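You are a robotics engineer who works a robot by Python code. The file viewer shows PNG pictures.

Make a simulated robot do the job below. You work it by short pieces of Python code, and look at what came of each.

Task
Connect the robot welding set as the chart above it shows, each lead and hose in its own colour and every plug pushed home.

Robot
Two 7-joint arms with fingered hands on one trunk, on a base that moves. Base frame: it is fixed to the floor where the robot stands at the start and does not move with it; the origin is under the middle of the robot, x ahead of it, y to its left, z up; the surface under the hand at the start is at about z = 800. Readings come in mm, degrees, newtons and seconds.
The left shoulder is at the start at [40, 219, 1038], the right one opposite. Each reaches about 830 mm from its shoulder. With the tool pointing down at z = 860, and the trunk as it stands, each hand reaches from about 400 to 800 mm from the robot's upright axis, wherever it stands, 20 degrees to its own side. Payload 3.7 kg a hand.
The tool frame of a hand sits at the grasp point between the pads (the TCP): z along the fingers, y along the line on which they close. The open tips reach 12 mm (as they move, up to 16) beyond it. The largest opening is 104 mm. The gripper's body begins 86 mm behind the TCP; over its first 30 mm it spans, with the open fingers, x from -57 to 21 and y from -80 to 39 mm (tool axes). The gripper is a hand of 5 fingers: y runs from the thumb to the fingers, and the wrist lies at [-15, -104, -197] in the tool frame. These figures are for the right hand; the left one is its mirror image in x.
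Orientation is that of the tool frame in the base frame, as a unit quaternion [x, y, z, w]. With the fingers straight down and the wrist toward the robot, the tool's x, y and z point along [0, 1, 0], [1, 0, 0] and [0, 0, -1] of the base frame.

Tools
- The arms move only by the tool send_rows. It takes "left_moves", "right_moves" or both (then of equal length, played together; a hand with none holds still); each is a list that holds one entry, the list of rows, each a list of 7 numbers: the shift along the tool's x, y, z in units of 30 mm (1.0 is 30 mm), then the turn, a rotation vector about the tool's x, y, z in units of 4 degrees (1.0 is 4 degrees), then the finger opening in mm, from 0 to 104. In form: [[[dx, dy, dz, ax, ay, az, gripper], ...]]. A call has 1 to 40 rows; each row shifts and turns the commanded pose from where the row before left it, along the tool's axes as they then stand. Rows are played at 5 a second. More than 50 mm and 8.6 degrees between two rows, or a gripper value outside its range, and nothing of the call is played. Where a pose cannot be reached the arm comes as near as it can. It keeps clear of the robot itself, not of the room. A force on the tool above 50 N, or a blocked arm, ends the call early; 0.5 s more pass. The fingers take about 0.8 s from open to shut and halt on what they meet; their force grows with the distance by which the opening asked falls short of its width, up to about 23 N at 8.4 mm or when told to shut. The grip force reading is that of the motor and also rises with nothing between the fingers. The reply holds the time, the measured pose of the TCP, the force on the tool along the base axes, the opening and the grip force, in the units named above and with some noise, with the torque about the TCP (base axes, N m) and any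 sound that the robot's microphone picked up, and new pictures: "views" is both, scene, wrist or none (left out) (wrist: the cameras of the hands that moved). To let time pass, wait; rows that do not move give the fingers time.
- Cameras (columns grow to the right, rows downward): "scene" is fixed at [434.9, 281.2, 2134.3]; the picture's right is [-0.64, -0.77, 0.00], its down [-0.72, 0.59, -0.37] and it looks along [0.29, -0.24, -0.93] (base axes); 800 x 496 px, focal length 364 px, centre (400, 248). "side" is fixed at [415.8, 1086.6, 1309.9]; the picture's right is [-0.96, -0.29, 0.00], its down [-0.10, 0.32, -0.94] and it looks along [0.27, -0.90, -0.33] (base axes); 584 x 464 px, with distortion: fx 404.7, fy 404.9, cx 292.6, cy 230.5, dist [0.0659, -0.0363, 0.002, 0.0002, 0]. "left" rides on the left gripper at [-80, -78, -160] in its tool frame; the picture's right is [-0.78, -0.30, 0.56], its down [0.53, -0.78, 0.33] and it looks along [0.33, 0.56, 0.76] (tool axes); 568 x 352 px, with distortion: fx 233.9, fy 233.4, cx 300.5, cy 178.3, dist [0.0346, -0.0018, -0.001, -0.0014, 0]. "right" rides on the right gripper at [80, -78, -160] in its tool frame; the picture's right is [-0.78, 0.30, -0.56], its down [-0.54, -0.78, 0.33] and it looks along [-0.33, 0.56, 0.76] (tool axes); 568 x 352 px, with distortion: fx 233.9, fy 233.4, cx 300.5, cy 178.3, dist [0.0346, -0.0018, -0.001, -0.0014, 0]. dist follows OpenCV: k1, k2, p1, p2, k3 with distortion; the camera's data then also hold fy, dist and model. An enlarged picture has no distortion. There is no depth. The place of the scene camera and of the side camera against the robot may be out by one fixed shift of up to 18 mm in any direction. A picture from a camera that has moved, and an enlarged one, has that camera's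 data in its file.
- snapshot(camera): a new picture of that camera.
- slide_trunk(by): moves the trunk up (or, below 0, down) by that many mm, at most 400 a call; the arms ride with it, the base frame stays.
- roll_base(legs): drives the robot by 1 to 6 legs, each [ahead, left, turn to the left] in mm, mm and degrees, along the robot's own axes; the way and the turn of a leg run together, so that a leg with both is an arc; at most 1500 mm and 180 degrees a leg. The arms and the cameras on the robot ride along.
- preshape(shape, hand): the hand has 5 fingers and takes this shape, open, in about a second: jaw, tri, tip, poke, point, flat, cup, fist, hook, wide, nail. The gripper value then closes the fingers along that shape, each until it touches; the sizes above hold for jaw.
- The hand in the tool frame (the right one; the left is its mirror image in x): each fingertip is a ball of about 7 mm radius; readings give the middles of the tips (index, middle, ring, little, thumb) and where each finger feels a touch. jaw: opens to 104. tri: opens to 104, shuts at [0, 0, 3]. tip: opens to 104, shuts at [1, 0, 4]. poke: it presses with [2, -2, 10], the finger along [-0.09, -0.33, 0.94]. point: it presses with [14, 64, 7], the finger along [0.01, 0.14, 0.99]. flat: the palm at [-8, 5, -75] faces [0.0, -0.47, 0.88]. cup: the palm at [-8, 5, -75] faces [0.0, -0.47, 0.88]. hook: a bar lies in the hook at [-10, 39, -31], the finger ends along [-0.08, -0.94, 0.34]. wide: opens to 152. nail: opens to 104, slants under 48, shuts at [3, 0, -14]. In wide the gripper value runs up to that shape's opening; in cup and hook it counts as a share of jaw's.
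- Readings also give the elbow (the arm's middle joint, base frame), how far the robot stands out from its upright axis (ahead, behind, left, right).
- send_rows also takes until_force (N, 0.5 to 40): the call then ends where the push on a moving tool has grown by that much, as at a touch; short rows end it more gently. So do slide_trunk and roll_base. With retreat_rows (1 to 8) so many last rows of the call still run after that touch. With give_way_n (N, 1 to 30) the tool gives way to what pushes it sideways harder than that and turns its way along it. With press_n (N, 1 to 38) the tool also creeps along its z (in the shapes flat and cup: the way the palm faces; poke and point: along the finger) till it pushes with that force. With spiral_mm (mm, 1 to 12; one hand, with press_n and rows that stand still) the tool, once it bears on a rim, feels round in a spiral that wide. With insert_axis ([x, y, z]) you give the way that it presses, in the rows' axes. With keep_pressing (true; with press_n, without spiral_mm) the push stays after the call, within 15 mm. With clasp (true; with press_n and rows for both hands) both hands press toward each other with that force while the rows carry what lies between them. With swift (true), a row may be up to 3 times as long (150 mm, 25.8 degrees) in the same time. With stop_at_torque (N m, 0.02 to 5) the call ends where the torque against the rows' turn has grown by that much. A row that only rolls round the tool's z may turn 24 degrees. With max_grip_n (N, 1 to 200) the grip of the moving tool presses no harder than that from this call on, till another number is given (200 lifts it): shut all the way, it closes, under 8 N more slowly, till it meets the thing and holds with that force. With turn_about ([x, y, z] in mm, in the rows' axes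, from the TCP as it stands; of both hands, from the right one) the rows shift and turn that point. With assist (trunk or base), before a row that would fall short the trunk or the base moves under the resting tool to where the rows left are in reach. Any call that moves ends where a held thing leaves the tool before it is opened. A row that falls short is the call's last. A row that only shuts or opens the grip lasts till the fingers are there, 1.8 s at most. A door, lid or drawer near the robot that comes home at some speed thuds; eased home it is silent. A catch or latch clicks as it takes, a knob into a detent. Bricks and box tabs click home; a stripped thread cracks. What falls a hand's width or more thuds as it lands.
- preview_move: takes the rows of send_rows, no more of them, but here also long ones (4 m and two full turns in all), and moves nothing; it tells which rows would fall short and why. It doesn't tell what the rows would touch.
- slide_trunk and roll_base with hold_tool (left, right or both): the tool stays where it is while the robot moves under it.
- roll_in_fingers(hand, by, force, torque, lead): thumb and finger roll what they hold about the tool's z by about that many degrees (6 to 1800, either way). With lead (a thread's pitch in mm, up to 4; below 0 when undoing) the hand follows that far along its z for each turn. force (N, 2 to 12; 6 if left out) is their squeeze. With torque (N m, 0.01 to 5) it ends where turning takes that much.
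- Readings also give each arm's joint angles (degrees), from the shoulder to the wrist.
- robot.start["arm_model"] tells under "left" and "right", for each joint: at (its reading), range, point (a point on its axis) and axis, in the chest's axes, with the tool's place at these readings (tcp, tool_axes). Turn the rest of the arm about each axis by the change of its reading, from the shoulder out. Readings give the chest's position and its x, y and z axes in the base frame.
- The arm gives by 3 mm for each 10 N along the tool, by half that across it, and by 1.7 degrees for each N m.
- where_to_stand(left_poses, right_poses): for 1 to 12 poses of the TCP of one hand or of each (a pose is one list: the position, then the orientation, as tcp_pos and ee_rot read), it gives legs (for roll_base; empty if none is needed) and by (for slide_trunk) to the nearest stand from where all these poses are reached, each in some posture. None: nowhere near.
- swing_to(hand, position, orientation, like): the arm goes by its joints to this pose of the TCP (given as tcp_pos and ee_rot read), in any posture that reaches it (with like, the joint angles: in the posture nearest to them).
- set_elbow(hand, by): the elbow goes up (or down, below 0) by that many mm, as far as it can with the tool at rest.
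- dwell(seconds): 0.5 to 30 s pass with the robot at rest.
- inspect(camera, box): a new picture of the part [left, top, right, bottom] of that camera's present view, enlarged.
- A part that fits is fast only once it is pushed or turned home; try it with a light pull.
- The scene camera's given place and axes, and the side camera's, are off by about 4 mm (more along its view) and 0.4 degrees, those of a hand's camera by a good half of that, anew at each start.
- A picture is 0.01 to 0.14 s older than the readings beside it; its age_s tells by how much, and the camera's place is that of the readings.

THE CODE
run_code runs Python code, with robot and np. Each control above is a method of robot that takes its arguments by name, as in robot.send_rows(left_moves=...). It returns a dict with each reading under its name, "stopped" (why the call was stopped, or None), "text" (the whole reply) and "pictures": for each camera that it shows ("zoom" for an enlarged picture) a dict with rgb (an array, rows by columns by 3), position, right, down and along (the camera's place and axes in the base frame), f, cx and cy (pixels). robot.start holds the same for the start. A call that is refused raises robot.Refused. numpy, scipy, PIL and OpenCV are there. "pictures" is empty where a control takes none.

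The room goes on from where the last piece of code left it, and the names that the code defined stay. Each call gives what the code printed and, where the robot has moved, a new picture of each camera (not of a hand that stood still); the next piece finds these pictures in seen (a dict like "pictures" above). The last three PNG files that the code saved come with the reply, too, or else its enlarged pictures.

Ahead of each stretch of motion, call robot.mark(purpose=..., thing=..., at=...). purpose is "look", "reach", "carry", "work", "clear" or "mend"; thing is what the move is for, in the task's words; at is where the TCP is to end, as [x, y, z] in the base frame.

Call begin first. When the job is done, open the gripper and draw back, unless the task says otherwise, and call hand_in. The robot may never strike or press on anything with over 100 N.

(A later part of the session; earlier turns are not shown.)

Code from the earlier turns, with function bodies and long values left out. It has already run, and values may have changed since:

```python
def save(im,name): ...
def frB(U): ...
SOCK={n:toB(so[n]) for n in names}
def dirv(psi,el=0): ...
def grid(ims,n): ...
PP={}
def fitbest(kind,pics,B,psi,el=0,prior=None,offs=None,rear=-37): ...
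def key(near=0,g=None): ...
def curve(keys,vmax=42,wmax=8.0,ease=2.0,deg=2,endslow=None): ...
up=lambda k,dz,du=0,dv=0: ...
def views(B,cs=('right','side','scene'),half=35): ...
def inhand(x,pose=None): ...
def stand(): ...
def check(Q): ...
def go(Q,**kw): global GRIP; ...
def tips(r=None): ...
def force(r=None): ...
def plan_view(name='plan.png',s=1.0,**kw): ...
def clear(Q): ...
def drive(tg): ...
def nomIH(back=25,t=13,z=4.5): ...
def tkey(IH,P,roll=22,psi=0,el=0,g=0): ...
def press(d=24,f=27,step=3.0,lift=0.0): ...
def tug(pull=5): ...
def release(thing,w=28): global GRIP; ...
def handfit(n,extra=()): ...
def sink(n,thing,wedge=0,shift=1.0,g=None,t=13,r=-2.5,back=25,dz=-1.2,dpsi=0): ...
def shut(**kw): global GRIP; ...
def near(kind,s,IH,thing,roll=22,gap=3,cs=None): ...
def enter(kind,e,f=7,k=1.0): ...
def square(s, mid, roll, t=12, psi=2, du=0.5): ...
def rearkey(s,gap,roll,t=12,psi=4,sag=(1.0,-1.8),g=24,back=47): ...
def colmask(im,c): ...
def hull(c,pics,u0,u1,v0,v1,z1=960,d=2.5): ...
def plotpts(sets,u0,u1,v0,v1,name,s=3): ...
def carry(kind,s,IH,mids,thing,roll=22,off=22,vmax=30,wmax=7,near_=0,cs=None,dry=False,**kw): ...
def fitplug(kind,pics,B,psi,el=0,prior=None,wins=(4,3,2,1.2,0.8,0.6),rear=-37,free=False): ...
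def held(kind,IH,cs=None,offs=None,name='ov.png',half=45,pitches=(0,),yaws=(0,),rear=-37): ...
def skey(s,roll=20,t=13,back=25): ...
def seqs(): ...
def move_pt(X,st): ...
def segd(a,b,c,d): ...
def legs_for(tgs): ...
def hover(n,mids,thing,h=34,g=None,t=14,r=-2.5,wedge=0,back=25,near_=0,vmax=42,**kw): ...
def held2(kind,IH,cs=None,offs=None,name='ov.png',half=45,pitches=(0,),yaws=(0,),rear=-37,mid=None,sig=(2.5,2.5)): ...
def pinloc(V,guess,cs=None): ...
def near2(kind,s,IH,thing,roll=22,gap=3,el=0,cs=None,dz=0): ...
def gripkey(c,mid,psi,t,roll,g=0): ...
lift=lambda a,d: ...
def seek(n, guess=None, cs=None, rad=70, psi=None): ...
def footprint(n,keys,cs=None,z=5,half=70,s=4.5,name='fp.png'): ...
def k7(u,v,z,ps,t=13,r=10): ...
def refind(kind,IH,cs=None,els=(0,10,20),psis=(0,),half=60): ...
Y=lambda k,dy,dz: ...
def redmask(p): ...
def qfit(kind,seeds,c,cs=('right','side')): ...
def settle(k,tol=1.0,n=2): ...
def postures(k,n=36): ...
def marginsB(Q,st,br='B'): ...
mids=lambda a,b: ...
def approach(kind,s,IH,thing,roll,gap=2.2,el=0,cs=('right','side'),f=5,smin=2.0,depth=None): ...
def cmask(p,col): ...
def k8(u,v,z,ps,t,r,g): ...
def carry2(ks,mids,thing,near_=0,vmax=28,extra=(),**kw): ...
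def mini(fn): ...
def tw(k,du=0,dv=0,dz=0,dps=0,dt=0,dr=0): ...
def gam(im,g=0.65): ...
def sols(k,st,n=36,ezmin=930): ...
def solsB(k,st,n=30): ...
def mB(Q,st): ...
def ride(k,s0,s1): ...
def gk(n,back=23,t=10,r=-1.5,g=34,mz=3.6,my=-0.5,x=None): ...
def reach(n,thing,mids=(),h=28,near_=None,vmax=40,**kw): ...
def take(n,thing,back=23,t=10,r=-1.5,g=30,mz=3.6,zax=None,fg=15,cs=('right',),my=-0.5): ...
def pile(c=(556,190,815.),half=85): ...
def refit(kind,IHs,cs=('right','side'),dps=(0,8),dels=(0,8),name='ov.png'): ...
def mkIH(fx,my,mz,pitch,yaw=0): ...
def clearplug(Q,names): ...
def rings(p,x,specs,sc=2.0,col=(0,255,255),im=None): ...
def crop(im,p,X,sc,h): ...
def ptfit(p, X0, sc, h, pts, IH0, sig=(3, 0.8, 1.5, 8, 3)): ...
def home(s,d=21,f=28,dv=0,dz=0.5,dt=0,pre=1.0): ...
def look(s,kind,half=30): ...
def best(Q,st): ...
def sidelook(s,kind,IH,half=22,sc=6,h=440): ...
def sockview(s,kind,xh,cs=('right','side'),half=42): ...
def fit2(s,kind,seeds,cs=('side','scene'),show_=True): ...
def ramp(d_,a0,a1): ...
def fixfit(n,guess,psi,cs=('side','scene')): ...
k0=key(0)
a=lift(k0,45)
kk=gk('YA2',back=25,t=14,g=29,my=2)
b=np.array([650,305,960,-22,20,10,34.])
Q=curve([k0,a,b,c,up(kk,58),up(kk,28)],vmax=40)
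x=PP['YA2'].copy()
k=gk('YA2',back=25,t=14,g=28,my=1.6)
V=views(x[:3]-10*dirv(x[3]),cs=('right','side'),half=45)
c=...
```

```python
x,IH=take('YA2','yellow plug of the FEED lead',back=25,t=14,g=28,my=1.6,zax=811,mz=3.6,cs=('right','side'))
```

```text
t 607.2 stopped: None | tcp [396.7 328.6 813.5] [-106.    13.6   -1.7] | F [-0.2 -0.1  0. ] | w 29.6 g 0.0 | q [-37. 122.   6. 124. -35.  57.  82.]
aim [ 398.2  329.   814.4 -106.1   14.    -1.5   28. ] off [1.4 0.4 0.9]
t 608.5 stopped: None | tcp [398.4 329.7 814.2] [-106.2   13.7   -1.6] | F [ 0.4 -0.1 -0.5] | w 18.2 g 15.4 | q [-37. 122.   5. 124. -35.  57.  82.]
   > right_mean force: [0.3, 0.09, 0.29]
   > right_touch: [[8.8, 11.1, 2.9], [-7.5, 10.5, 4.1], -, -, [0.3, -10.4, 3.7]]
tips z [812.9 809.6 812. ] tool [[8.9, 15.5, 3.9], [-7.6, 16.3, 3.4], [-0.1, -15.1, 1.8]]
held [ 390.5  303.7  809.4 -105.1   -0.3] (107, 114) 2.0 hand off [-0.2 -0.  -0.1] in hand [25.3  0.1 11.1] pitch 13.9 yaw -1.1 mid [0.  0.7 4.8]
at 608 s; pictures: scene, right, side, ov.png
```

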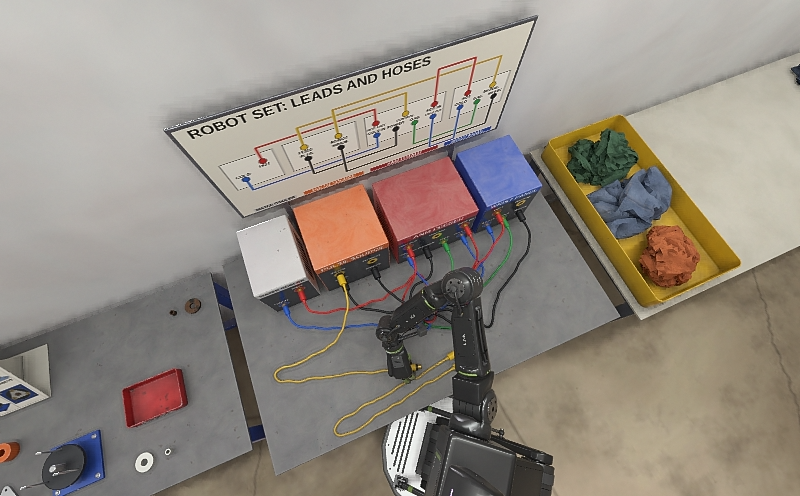

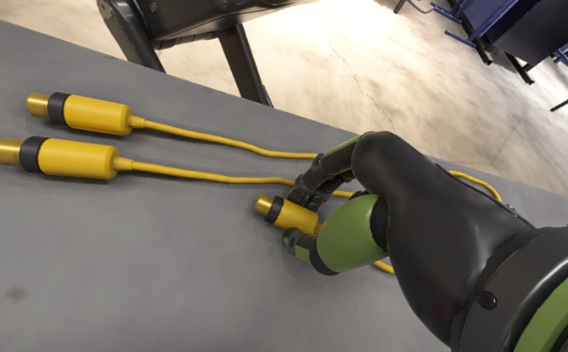

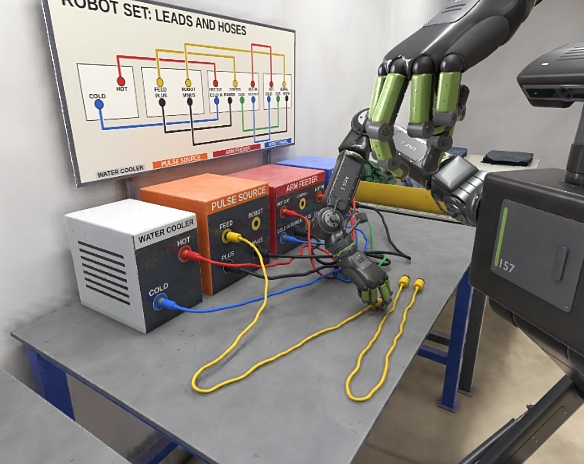

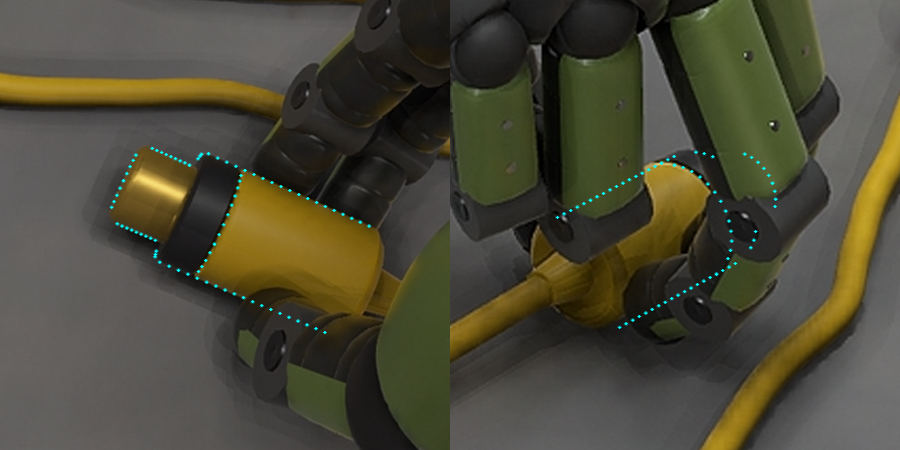

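```python
S=SOCK['CONTROL']; print(S)
ks=tkey(IH,S-[25,0,0],roll=18); k0=key(-105,g=0)
mids=[up(k0,45),np.array([470,280,950,-88,14,2,0.]),np.array([600,110,975,-25,14,12,0.]),up(ks,8,-45)]
Q=curve([k0]+mids+[ks],vmax=28,wmax=7); print(clear(Q),mB(Q[::2],stand()),clearplug(list(Q)+[up(ks,0,25)],['HOTOUT','HOTIN','POWER','GAS']))
print(ks)
```

```text
[764.5  72.2 944.5]
(40.7, 22, 7) [20, 20, 23, 22, 19, 16, 16, 16, 17, 17, 20, 25] {'HOTOUT': 81.3, 'HOTIN': 50.4, 'POWER': 121.3, 'GAS': 98.7}
[712.4  71.4 949.2  -1.2  13.5  18.    0. ]
at 608 s; pictures: none, as the robot has not moved
```

```python
r=carry2(ks,mids,'yellow plug to CONTROL',near_=-105)
x,IH2=refit('Y',[IH],dps=(0,8,-8),dels=(0,8,-8))
```

```text
23 rows; clear (40.7, 22, 7) margin 16 [20, 20, 23, 20, 19, 16, 19, 21, 25, 29, 36, 36] | every row is in reach
path clearance (40.7, 22, 7) aim [712.4  71.4 949.2  -1.2  13.5  18.    0. ]
t 613.7 stopped: None | tcp [710.7  69.6 949.6] [-1.6 13.7 18.2] | F [0.4 0.  0.5] | w 17.1 g 14.8 | q [ 36. 123. -50.  96. -87.  80. -47.]
   > right_touch: [[7.5, 10.9, 4.4], [-9.5, 11.5, 3.0], -, -, [-0.5, -10.6, 2.7]]
tips z [943.2 939.6 951.3] tool [[8.1, 15.2, 3.8], [-8.7, 14.2, 3.9], [0.1, -15.2, 3.3]]
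fit [738.3  69.9 944.5  -2.3   0.3] 2.7 in hand [25.6  0.6 11.6] pitch 13.2 yaw 0.6 mid [0.  0.3 5.6]
at 614 s; pictures: scene, right, side, ov.png
```

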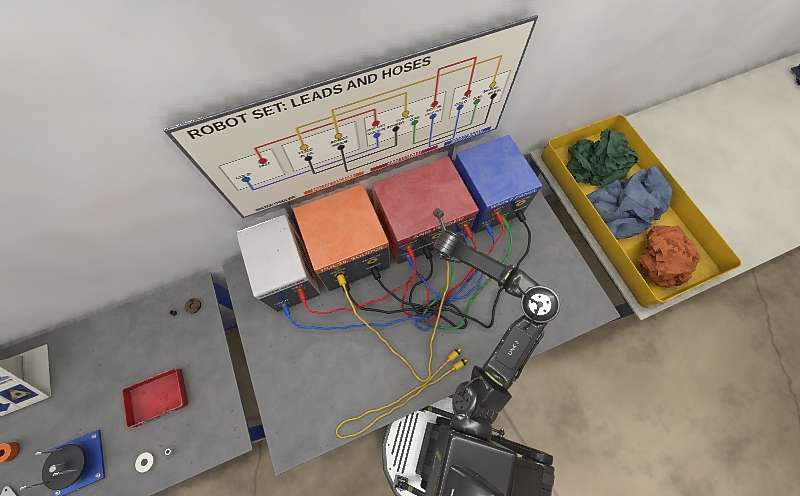

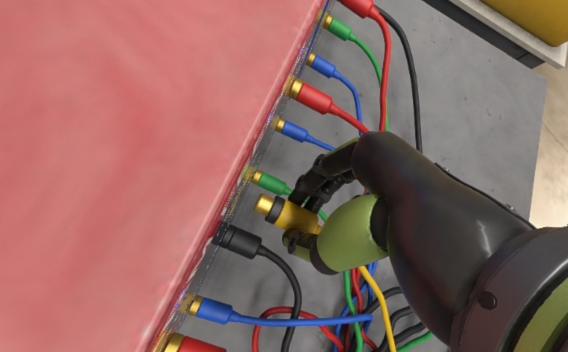

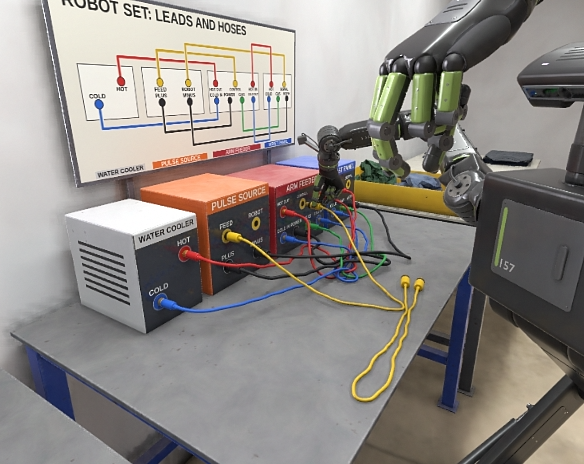

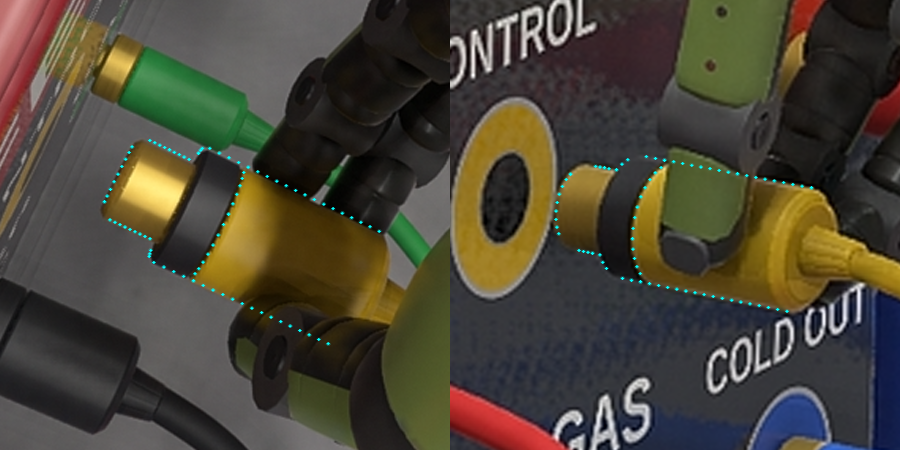

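```python
IH=IH2
x,IH,e=approach('Y','CONTROL',IH,'yellow plug into CONTROL',roll=18,gap=2.5,smin=1.5)
```

```text
aim [722.5  70.8 949.8   0.6  13.4  18.    0. ] home clearance (14.6, 0, 7)
t 615.4 stopped: None | tcp [724.8  71.3 948.5] [ 1.  13.3 18. ] | F [-0.   0.5 -0.1] | w 17.1 g 14.8 | q [ 35. 121. -49.  93. -88.  81. -51.]
   > right_touch: [[7.4, 10.6, 3.9], [-8.3, 11.4, 3.0], -, -, [0.0, -10.7, 2.7]]
near [750.9  71.5 943.6   0.3  -0.4] 2.43 tip [-1.6 -0.6 -1. ]
t 617.2 stopped: stopped in row 6 (right hand): the force on the tool changed by as much as was asked; the commanded pose now lies on the row's line, as far along as the tool got | tcp [731.5  71.7 948.8] [ 0.7 12.9 17.9] | F [-0.6 -1.6 -1. ] | w 17.4 g 15.0 | q [ 34. 120. -47.  91. -88.  82. -51.]
   > right_touch: [[8.5, 11.0, 5.0], [-8.8, 10.5, 2.8], -, -, [0.4, -10.0, 3.4]]
tips z [941.4 939.3 950.4] tool [[7.9, 15.5, 4.6], [-10.0, 14.5, 3.1], [0.1, -15.2, 3.3]]
in [757.7  70.9 943.9  -3.1  -1. ] 2.05 tip [ 5.1 -1.9 -0.9]
at 617 s; pictures: scene, right, side, ov.png
```

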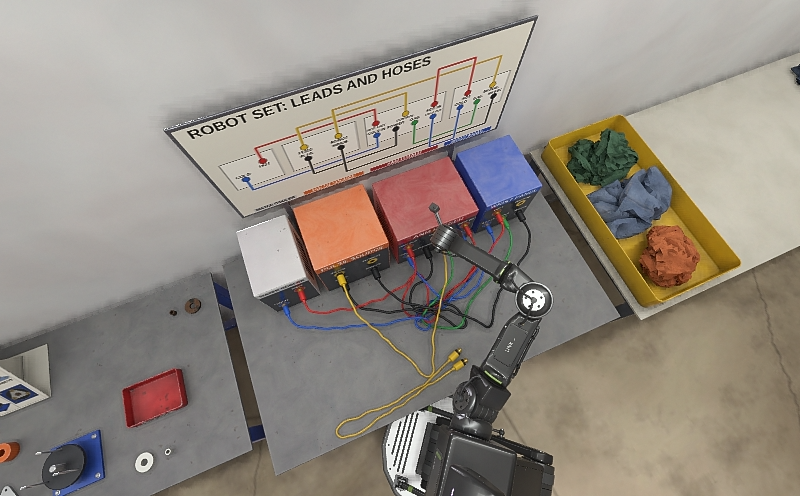

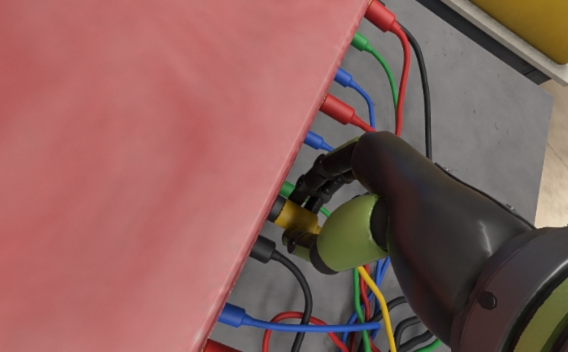

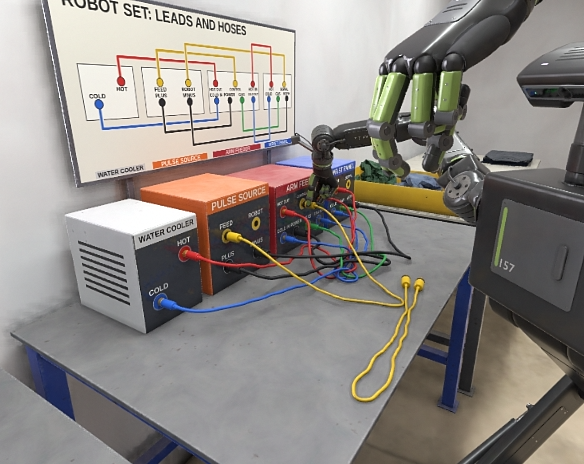

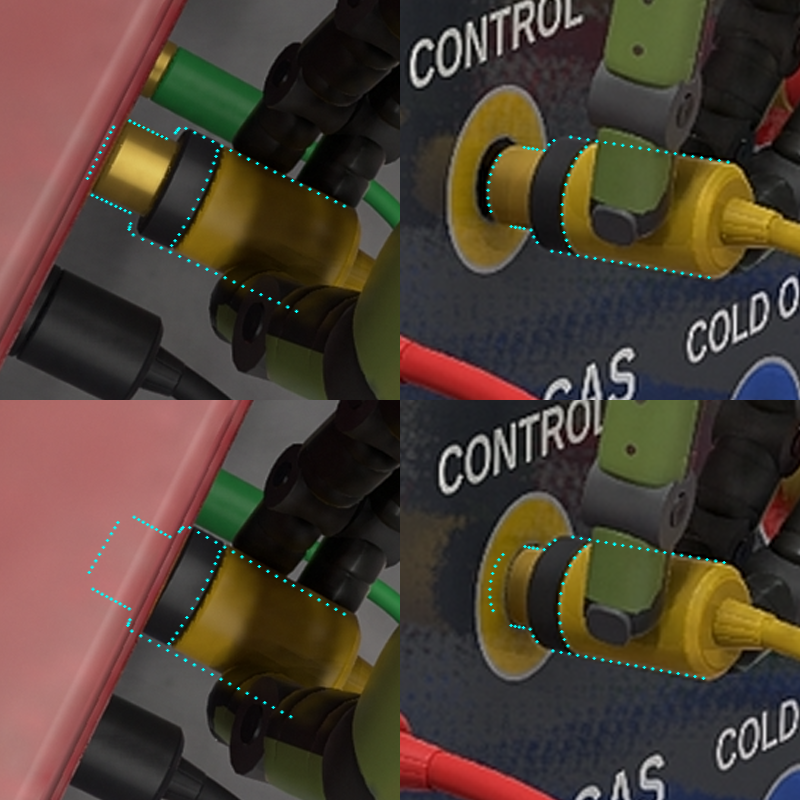

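```python
print(clear([up(key(0),0,14)]))
r=home('CONTROL',d=21,dz=0.8); print('heard' in r['text'])
```

```text
(5.6, 0, 7)
t 617.8 stopped: None | tcp [731.3  71.7 949.3] [ 0.5 12.8 17.9] | F [-0.4 -2.1 -0.4] | w 16.3 g 23.1 | q [ 34. 120. -47.  91. -88.  82. -51.]
   > right_touch: [[8.3, 10.9, 3.4], [-8.3, 9.6, 3.1], -, -, [-0.1, -10.2, 2.7]]
t 619.6 stopped: None | tcp [744.1  70.  949.1] [ 0.7 12.4 17.6] | F [-19.6  -2.9  -2.9] | w 15.3 g 23.0 | q [ 31. 117. -44.  86. -89.  83. -54.]
   > right_touch: [[9.2, 10.4, 3.5], [-11.0, 11.5, 3.0], -, -, [-5.1, -9.8, 2.2]]
   > heard: snap
tips z [943.2 938.9 949.9] tool [[9.0, 15.0, 3.4], [-9.9, 14.8, 4.0], [-5.0, -15.6, 3.1]]
True
at 620 s; pictures: scene, right, left, side
```

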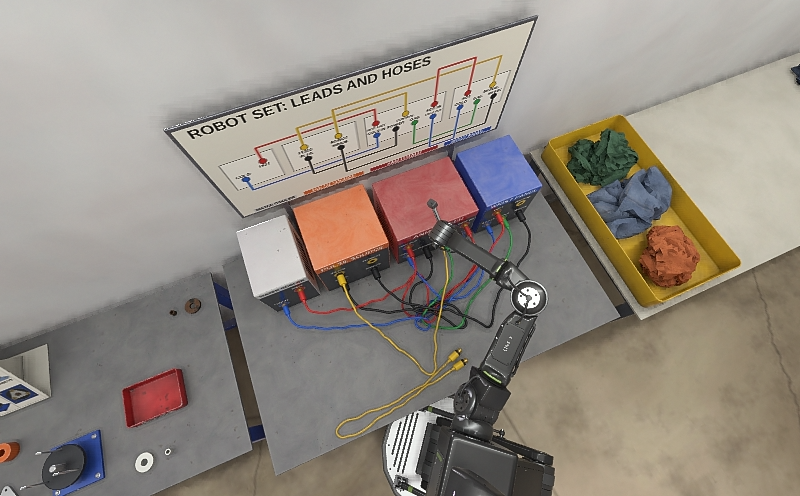

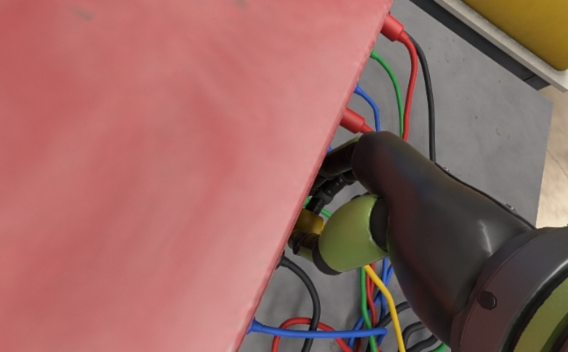

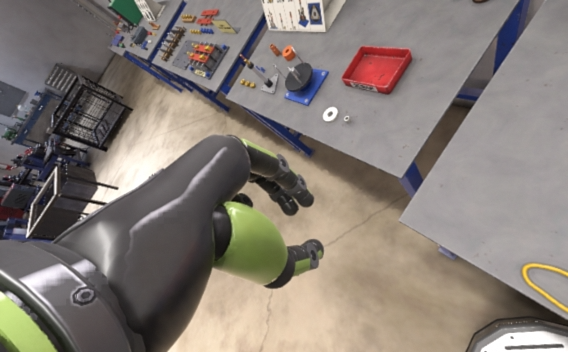

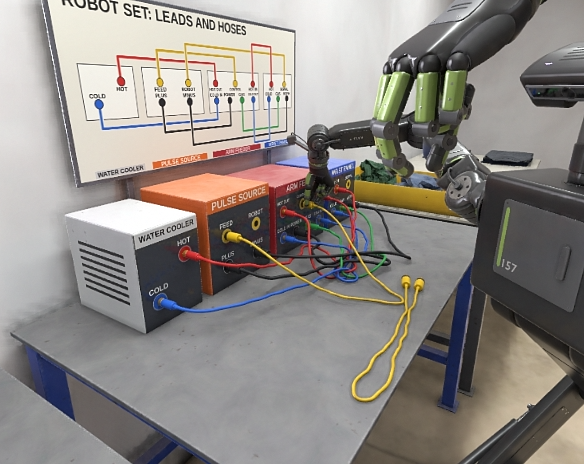

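```python
robot.mark(purpose='work',thing='yellow plug in CONTROL, light pull',at=frB(up(key(0,g=0),0,-4)[:3]).tolist())
r=tug(5); print(force())
ims=fixfit('YB1',(383,155),-83)+fixfit('YB2',(345,150),-84)
save(grid(ims,2),'ov.png')
plan_view('plan.png',1.3,u0=230,v0=-430,v1=830);
```

```text
t 620.6 stopped: None | tcp [740.1  72.2 949.6] [ 1.  13.5 17.6] | F [ 6.9 -3.8 -1.9] | w 14.3 g 22.6 | q [ 33. 119. -46.  90. -89.  82. -52.]
   > right_touch: [[10.5, 11.9, 4.1], [-6.9, 11.1, 4.2], -, -, [-2.2, -9.8, 3.4]]
[ 6.9 -3.8 -1.9]
YB1 (array([380.9, 153.4, 809.5, -70.2,  -2.7]), (142, 147), 2.98)
YB2 (array([345. , 150.2, 810.3, -81. ,  -2.2]), (141, 147), 2.99)
at 621 s; pictures: scene, right, left, side, ov.png, plan.png
```

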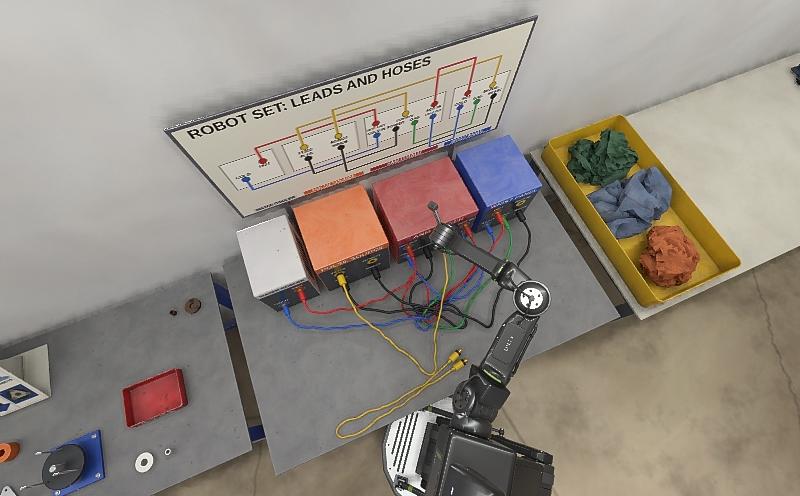

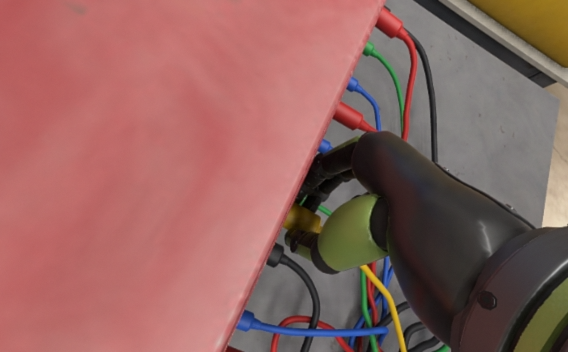

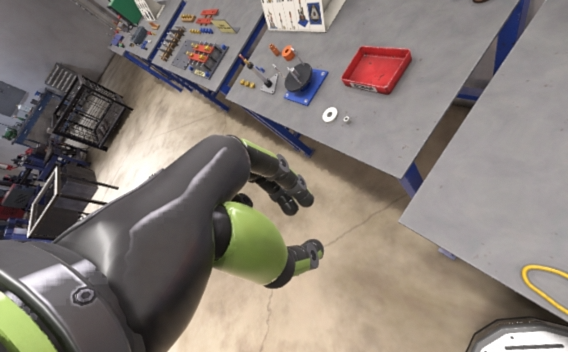

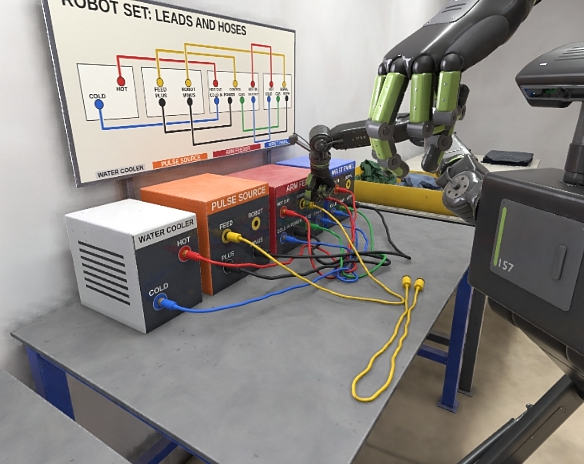

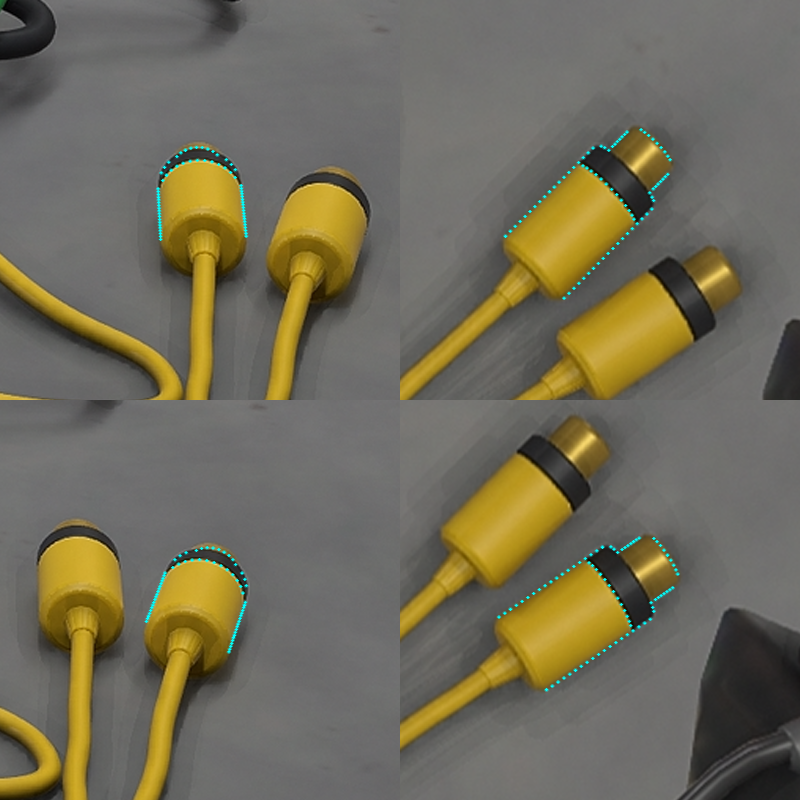

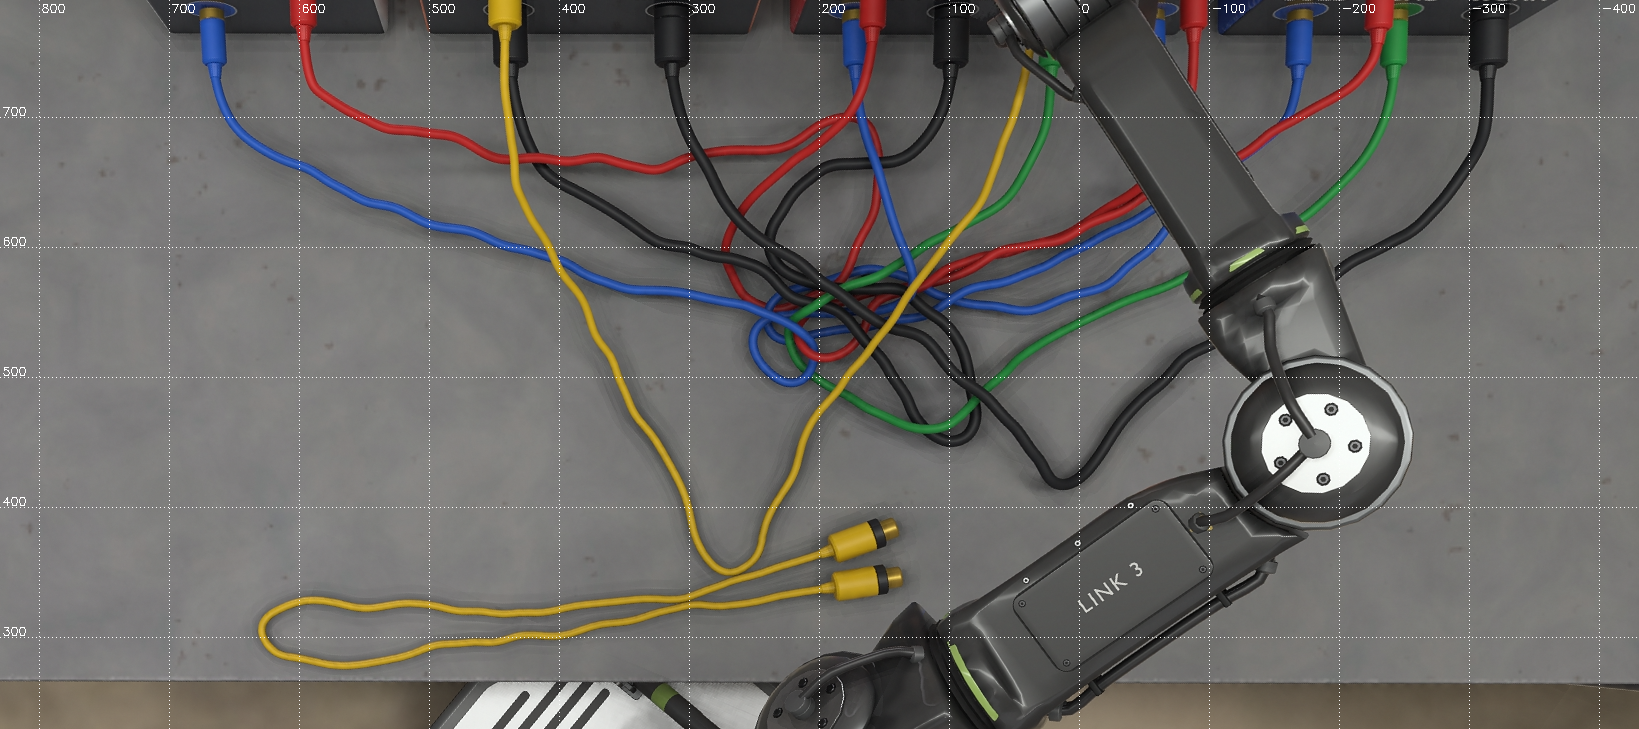

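```python
import time
k1=gk('YB1',back=25,t=14,g=28,my=1.6); k2=gk('YB2',back=25,t=14,g=28,my=1.6); k2[0]-=10
kR=np.array([742,316,949,0,13,18,0.]); kS=np.array([742,-269,949,0,13,18,0.])
print(k1,k2,stand())
t0=time.time(); res=[]
for u in (-120,-60,0,50):
  for v in (150,240,330,420):
    for hd in (10,25,40,55):
        st=(u,v,hd,1120); m=mB([k1],st)
        if m[0]<14: continue
        m+=mB([k2,kR,kS],st); res.append((st,m))
    if time.time()-t0>200: break
for r_ in res: print(r_)
print(time.time()-t0)
```

```text
[373.7 178.3 814.1 -70.2  14.   -1.5  28. ] [332.7 176.  814.7 -81.   14.   -1.5  28. ] (np.float64(43.73609177224913), np.float64(327.7114649756541), np.float64(50.527330971294134), np.float64(1073.9))
((-120, 240, 55, 1120), [20, 28, -1, -1])
((-120, 330, 55, 1120), [34, 30, -1, -1])
((-120, 420, 40, 1120), [24, 34, -1, -1])
((-120, 420, 55, 1120), [34, 32, 2, -1])
((-60, 240, 55, 1120), [24, 22, 5, -1])
((-60, 330, 40, 1120), [15, 20, -1, -1])
((-60, 330, 55, 1120), [23, 18, 19, -1])
((-60, 420, 40, 1120), [29, 24, 5, -1])
((-60, 420, 55, 1120), [24, 19, 34, -1])
((0, 240, 55, 1120), [17, 11, 16, 7])
((0, 330, 40, 1120), [17, 14, 7, -1])
((0, 420, 40, 1120), [17, 12, 18, -1])
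0.23709464073181152
at 621 s; pictures: none, as the robot has not moved
```

```python
def pathto(ka,kb,v): 
    return curve([ka,up(ka,45),np.array([470,(ka[1]*2+v)/3,960,ka[3]*0.75,14,2,0.]),np.array([610,v,985,-20,14,12,0.]),up(kb,8,-70),up(kb,0,-30)],vmax=40,wmax=8)
P1=pathto(k1,kR,316)[::2]; P2=pathto(k2,kR,316)[::2]
res=[]
for zc in (1074,1130):
 for u in (-80,-50,-20,10,44):
  for v in (290,328,370,410,450):
    for hd in (40,50.5,60,70):
        st=(u,v,hd,zc); m=mB([k1,k2,kR],st)
        if min(m)<14: continue
        m+=[min(mB(P1,st)),min(mB(P2,st))]; res.append((min(m),st,m))
res.sort(key=lambda a:-a[0])
for r_ in res[:25]: print(r_)
print('now',mB([k1,k2,kR,kS],stand()))
```

```text
(21, (-80, 370, 60, 1130), [26, 22, 29, 21, 21])
(20, (-80, 328, 60, 1130), [26, 21, 21, 20, 20])
(20, (-50, 450, 50.5, 1130), [25, 21, 29, 21, 20])
(19, (-80, 410, 60, 1130), [27, 23, 36, 20, 19])
(18, (-80, 290, 70, 1130), [24, 19, 35, 21, 18])
(18, (-80, 328, 70, 1130), [24, 19, 36, 19, 18])
(18, (-80, 450, 50.5, 1130), [31, 27, 18, 21, 21])
(18, (-50, 410, 50.5, 1130), [23, 19, 23, 20, 18])
(17, (-80, 450, 60, 1130), [27, 24, 38, 19, 17])
(17, (-50, 370, 50.5, 1130), [23, 18, 18, 20, 17])
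(16, (-80, 450, 50.5, 1074), [27, 23, 23, 16, 16])
(16, (-50, 410, 60, 1130), [21, 17, 37, 18, 16])
(16, (-20, 450, 40, 1130), [22, 18, 16, 20, 17])
(15, (-80, 328, 60, 1074), [23, 17, 25, 15, 15])
(15, (-80, 410, 50.5, 1074), [26, 21, 18, 16, 15])
(15, (-50, 450, 50.5, 1074), [21, 17, 30, 15, 15])
(15, (-50, 290, 60, 1130), [21, 16, 23, 20, 15])
(15, (-50, 370, 60, 1130), [20, 16, 34, 19, 15])
(14, (-80, 290, 60, 1074), [24, 18, 19, 14, 14])
(14, (-80, 370, 60, 1074), [23, 18, 30, 15, 14])
(14, (-50, 370, 50.5, 1074), [19, 14, 21, 14, 14])
(14, (-50, 410, 50.5, 1074), [20, 15, 27, 15, 14])
(14, (-80, 290, 60, 1130), [27, 22, 14, 19, 20])
(14, (-50, 328, 60, 1130), [20, 15, 31, 19, 14])
(14, (-50, 450, 60, 1130), [23, 20, 37, 15, 14])
now [2, -1, 24, -1]
at 621 s; pictures: none, as the robot has not moved
```

```python
s0=stand(); s1=(-55,450,s0[2],s0[3])
release('yellow plug in CONTROL',36)
k0=key(0); a=lift(k0,40); a[0]-=8
kq=np.array([640,60,1000,-25,14,8,30.])
Q=curve([k0,a,kq],vmax=35); ok=check(Q); print(mB(Q,s0),clearplug(Q,['HOTOUT','HOTIN']))
kr=ride(kq,s0,s1); print(kr)
if ok:
    robot.mark(purpose='clear',thing='yellow plug in CONTROL',at=frB(kq[:3]).tolist())
    r=go(Q)
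    if not r['stopped']:
        robot.mark(purpose='reach',thing='first plug of the second yellow lead',at=frB(kr[:3]).tolist())
        drive(s1)
```

```text
t 622.6 stopped: None | tcp [738.6  72.2 949.4] [ 1.  13.4 17.7] | F [-0.3  0.4  0.6] | w 35.4 g 0.0 | q [ 33. 119. -46.  89. -89.  82. -52.]
   > right_mean force: [1.3, -0.94, -0.69]
7 rows; clear (16.0, 0, 7) margin 32 [38, 37, 34, 32] | every row is in reach
[29, 25, 23, 20, 18, 15, 15] {'HOTOUT': 85.5, 'HOTIN': 53.0}
[ 541.3  182.3 1000.   -25.    14.     8.    30. ]
t 624.4 stopped: None | tcp [ 637.9   60.3 1001.2] [-24.9  14.1   7.9] | F [ 0.1 -0.2 -0.1] | w 30.8 g 0.0 | q [ 28. 132. -41. 105. -80.  98. -22.]
t 626.4 stopped: None | tcp [ 544.8  184.4 1000.7] [-24.5  13.9   7.9] | F [-0.7 -0.2  0.3] | w 30.8 g 0.1 | q [ 28. 132. -42. 105. -80.  97. -22.]
stand [ -52.6  449.1   50.6 1074.7]
at 626 s; pictures: scene, right, left, side
```

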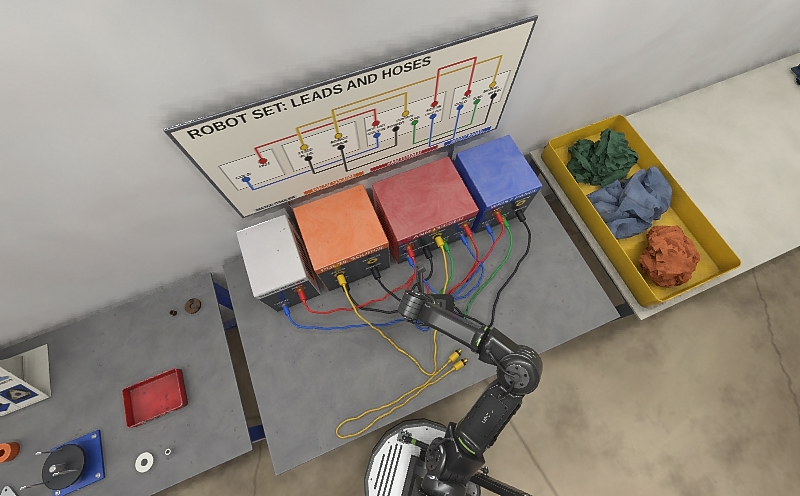

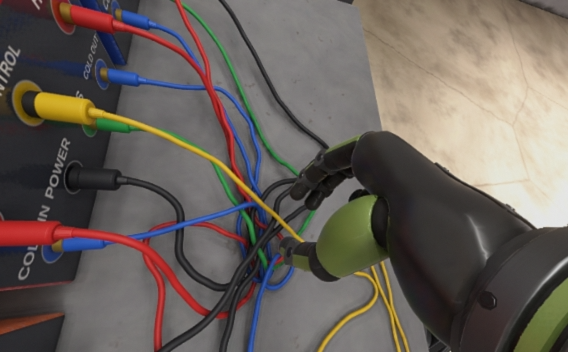

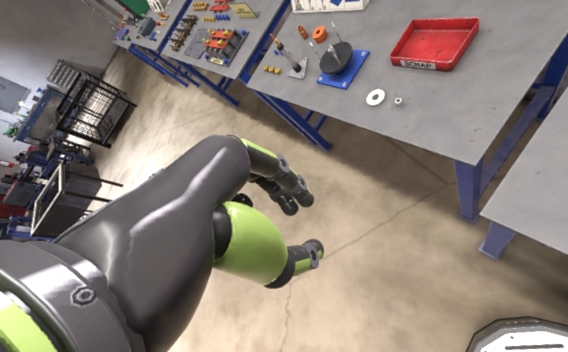

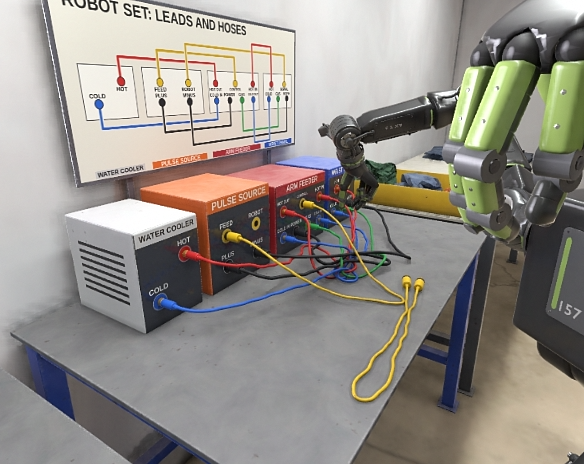

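```python
PP['YB1'][2]=811; PP['YB1'][4]=0; PP['YB2'][2]=811; PP['YB2'][4]=0
k=reach('YB1','first plug of the second yellow lead',mids=[np.array([450,160,960,-58,14,2,29.])],near_=-25,back=-6,t=14,g=29,my=1.6)
x=PP['YB1'].copy(); x[2]=811; x[4]=0
footprint('YB1',[gk('YB1',back=25,t=14,g=28,my=1.6,x=x),gk('YB1',back=-8,t=14,g=28,my=1.6,x=x)],cs=('right','scene'),z=11)
```

```text
11 rows; clear (198.6, 0, 0) margin 24 [32, 31, 31, 26, 24, 25] | every row is in reach
t 628.8 stopped: None | tcp [384.7 147.9 840.7] [-70.2  14.1  -1.6] | F [-0.3 -0.2  0.6] | w 29.7 g 0.0 | q [ 26. 127. -70. 120. -68.  84.  26.]
YB1 was [380.9 153.4 811.  -70.2   0. ] now [380.9 151.9 810.5 -70.8  -1.2] (56, 60) 1.91
at 629 s; pictures: scene, right, side, ov.png, fp.png
```

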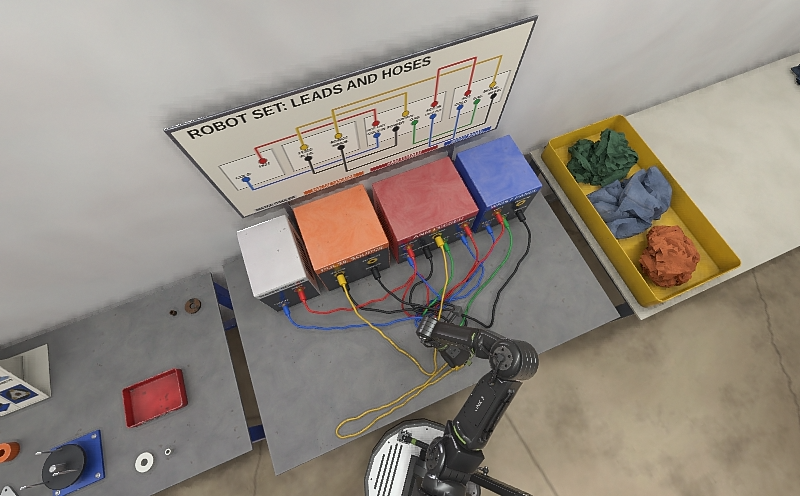

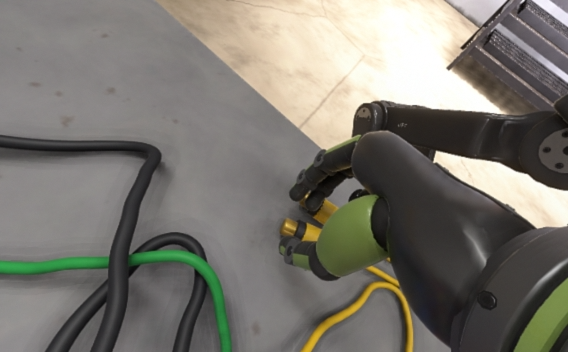

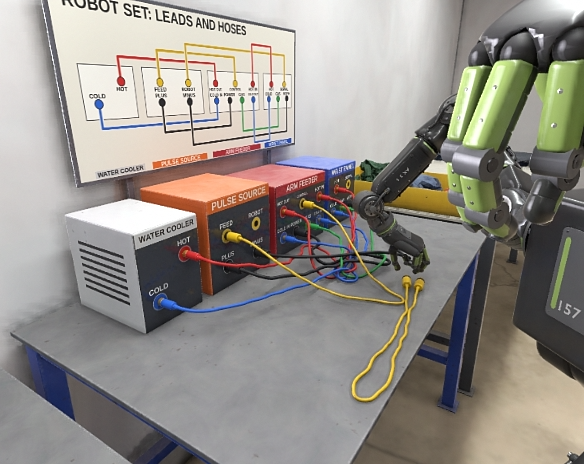

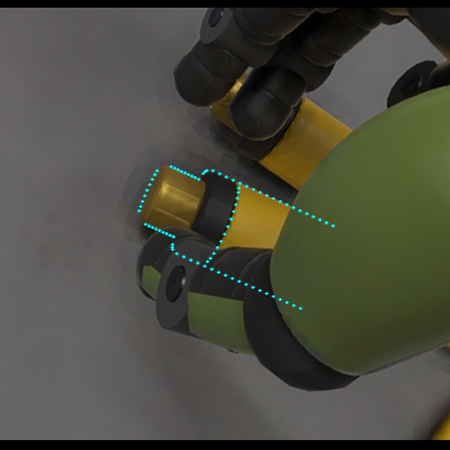

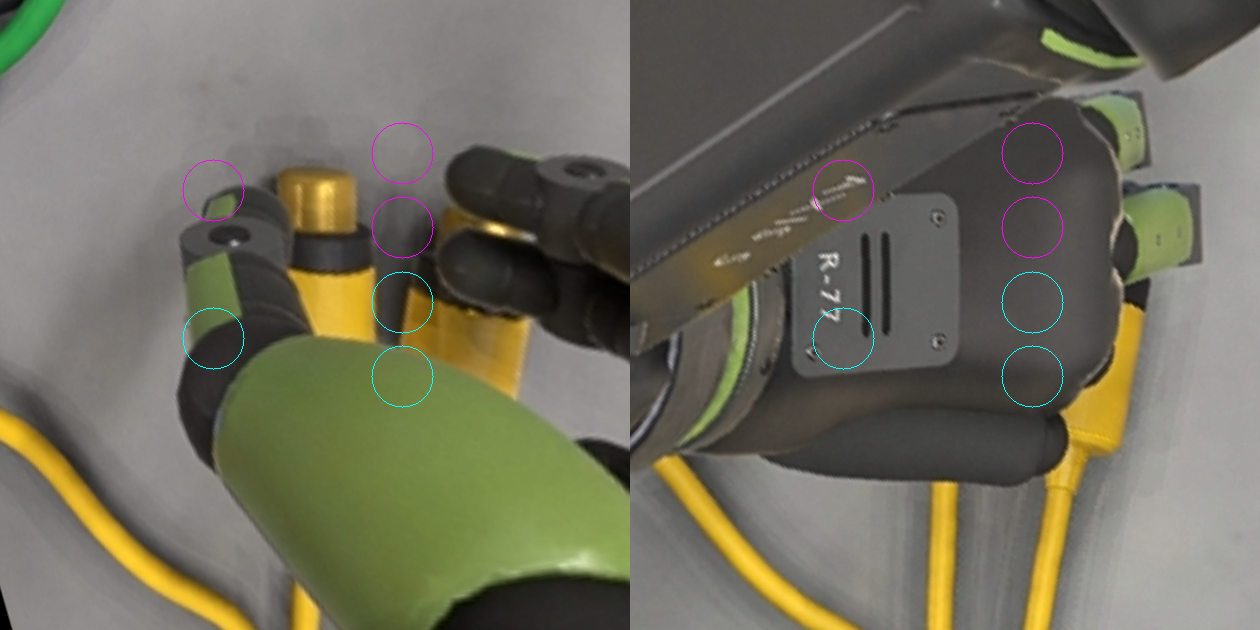

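```python
x=PP['YB1'].copy(); x[2]=811; x[4]=0; x[3]=-70.5
G=lambda b,dz=0:up(gk('YB1',back=b,t=14,g=29,my=1.6,x=x),dz)
k0=key(-70); kf=G(25)
Q=curve([k0,G(-10,10),G(-9,0),G(8,0),kf],vmax=9,ease=1.5); print(np.round(Q,1))
robot.mark(purpose='reach',thing='first plug of the second yellow lead',at=frB(kf[:3]).tolist())
r=go(Q,until_force=8); tips()
handfit('YB1',extra=('side',)); print(kf)
```

```text
[[384.9 147.2 837.8 -70.2  14.1  -1.6  29. ]
 [385.2 145.5 829.7 -70.4  14.   -1.5  29. ]
 [385.4 144.3 820.8 -70.5  14.   -1.5  29. ]
 [383.6 149.3 814.8 -70.5  14.   -1.5  29. ]
 [380.6 157.8 814.4 -70.5  14.   -1.5  29. ]
 [377.6 166.3 814.4 -70.5  14.   -1.5  29. ]
 [374.9 174.1 814.4 -70.5  14.   -1.5  29. ]
 [373.9 176.9 814.4 -70.5  14.   -1.5  29. ]]
t 631.7 stopped: None | tcp [374.  178.5 817.7] [-70.9  14.   -1.7] | F [ 0.1 -0.8 -0.6] | w 29.6 g 0.0 | q [ 24. 122. -68. 122. -69.  82.  34.]
tips z [816.6 812.5 814.5] tool [[9.0, 21.8, 4.1], [-7.4, 20.4, 4.1], [0.5, -23.4, 2.7]]
YB1 was [380.9 151.9 810.5 -70.8  -1.2] now [382.2 153.2 810.5 -70.2  -0.3] (85, 85) 2.79
[373.9 176.9 814.4 -70.5  14.   -1.5  29. ]
at 632 s; pictures: scene, right, side, ov.png
```

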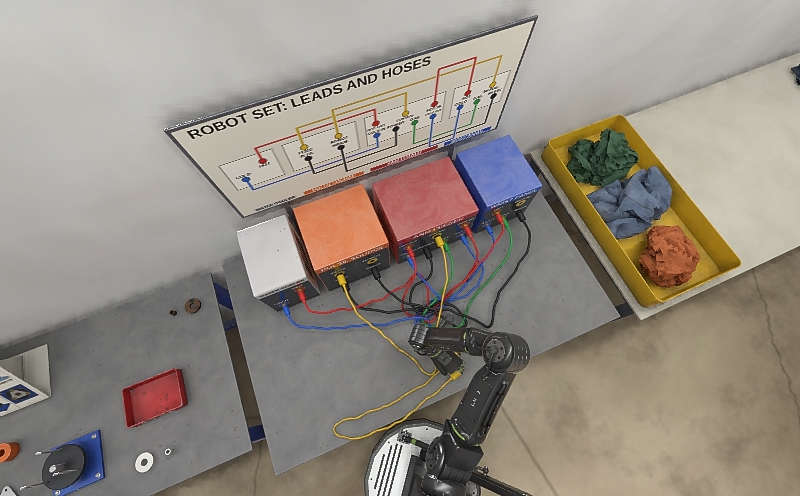

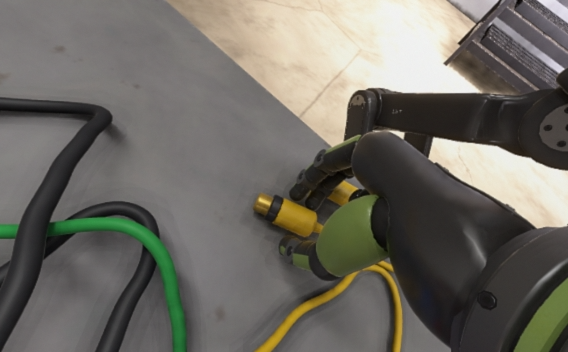

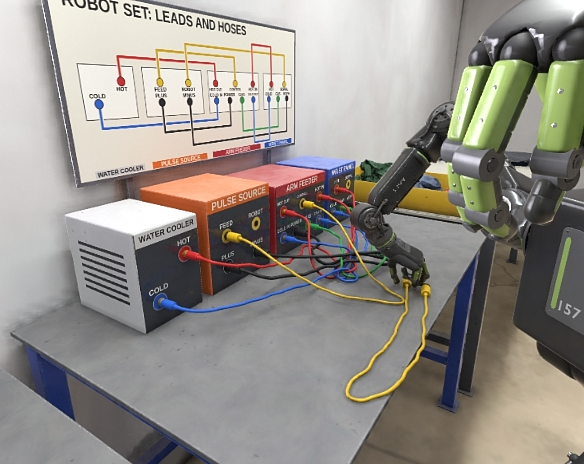

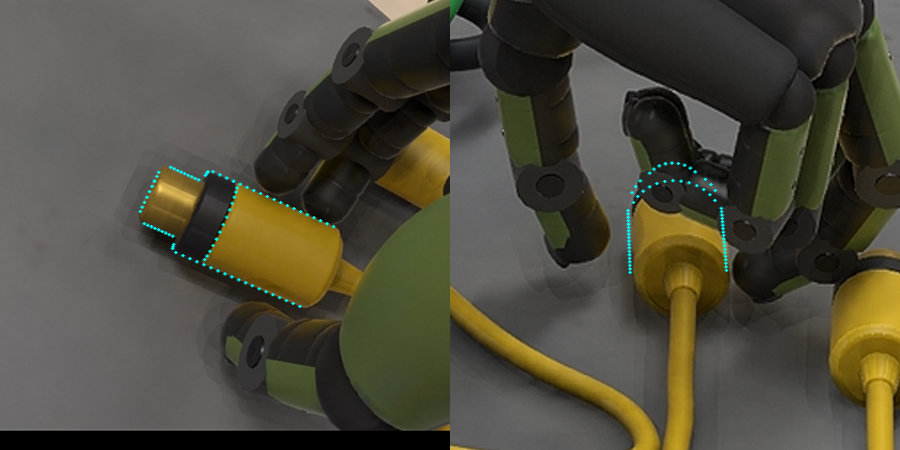

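```python
x=PP['YB1'].copy(); x[2]=811; x[4]=0
k=gk('YB1',back=25,t=14,g=29,my=1.0,x=x)
go([k,k]); kc=key(k[3],g=0); e_=k[:3]-kc[:3]; print('aim',k,'off',e_)
if np.abs(e_).max()<2.5:
    if np.abs(e_).max()>0.9: kc[:3]+=e_
    go([kc]*4,max_grip_n=15); tips()
    x,IH=held2('Y',inhand(x),cs=('right','side'),offs=[(0,0,0)],pitches=(0,4,-4))[:2]
```

```text
t 632.3 stopped: None | tcp [375.2 177.4 814.9] [-69.9  14.1  -1.3] | F [-0.1  0.1 -0.2] | w 29.6 g 0.0 | q [ 24. 122. -68. 123. -70.  82.  34.]
aim [374.5 177.9 814.5 -70.2  14.   -1.5  29. ] off [-0.8  0.4 -0.4]
t 633.9 stopped: None | tcp [375.  177.5 814.7] [-69.9  14.1  -1.3] | F [ 0.2 -0.4  0.8] | w 19.4 g 15.0 | q [ 24. 122. -68. 123. -70.  81.  34.]
   > right_mean force: [0.0, -0.09, 0.04]
   > right_touch: [[8.7, 10.5, 4.2], [-7.9, 12.4, 2.6], -, -, [1.5, -9.7, 1.4]]
tips z [813.1 810.6 812.6] tool [[9.5, 14.9, 4.4], [-8.2, 15.7, 2.5], [0.1, -16.2, 1.8]]
held [383.6 154.8 812.7 -68.9  -1.4] (117, 130) 2.18 hand off [ 0.2  0.4 -0.6] in hand [23.1 -0.3  7.9] pitch 15.5 yaw -1.0 mid [0.  0.1 1.4]
at 634 s; pictures: scene, right, side, ov.png
```

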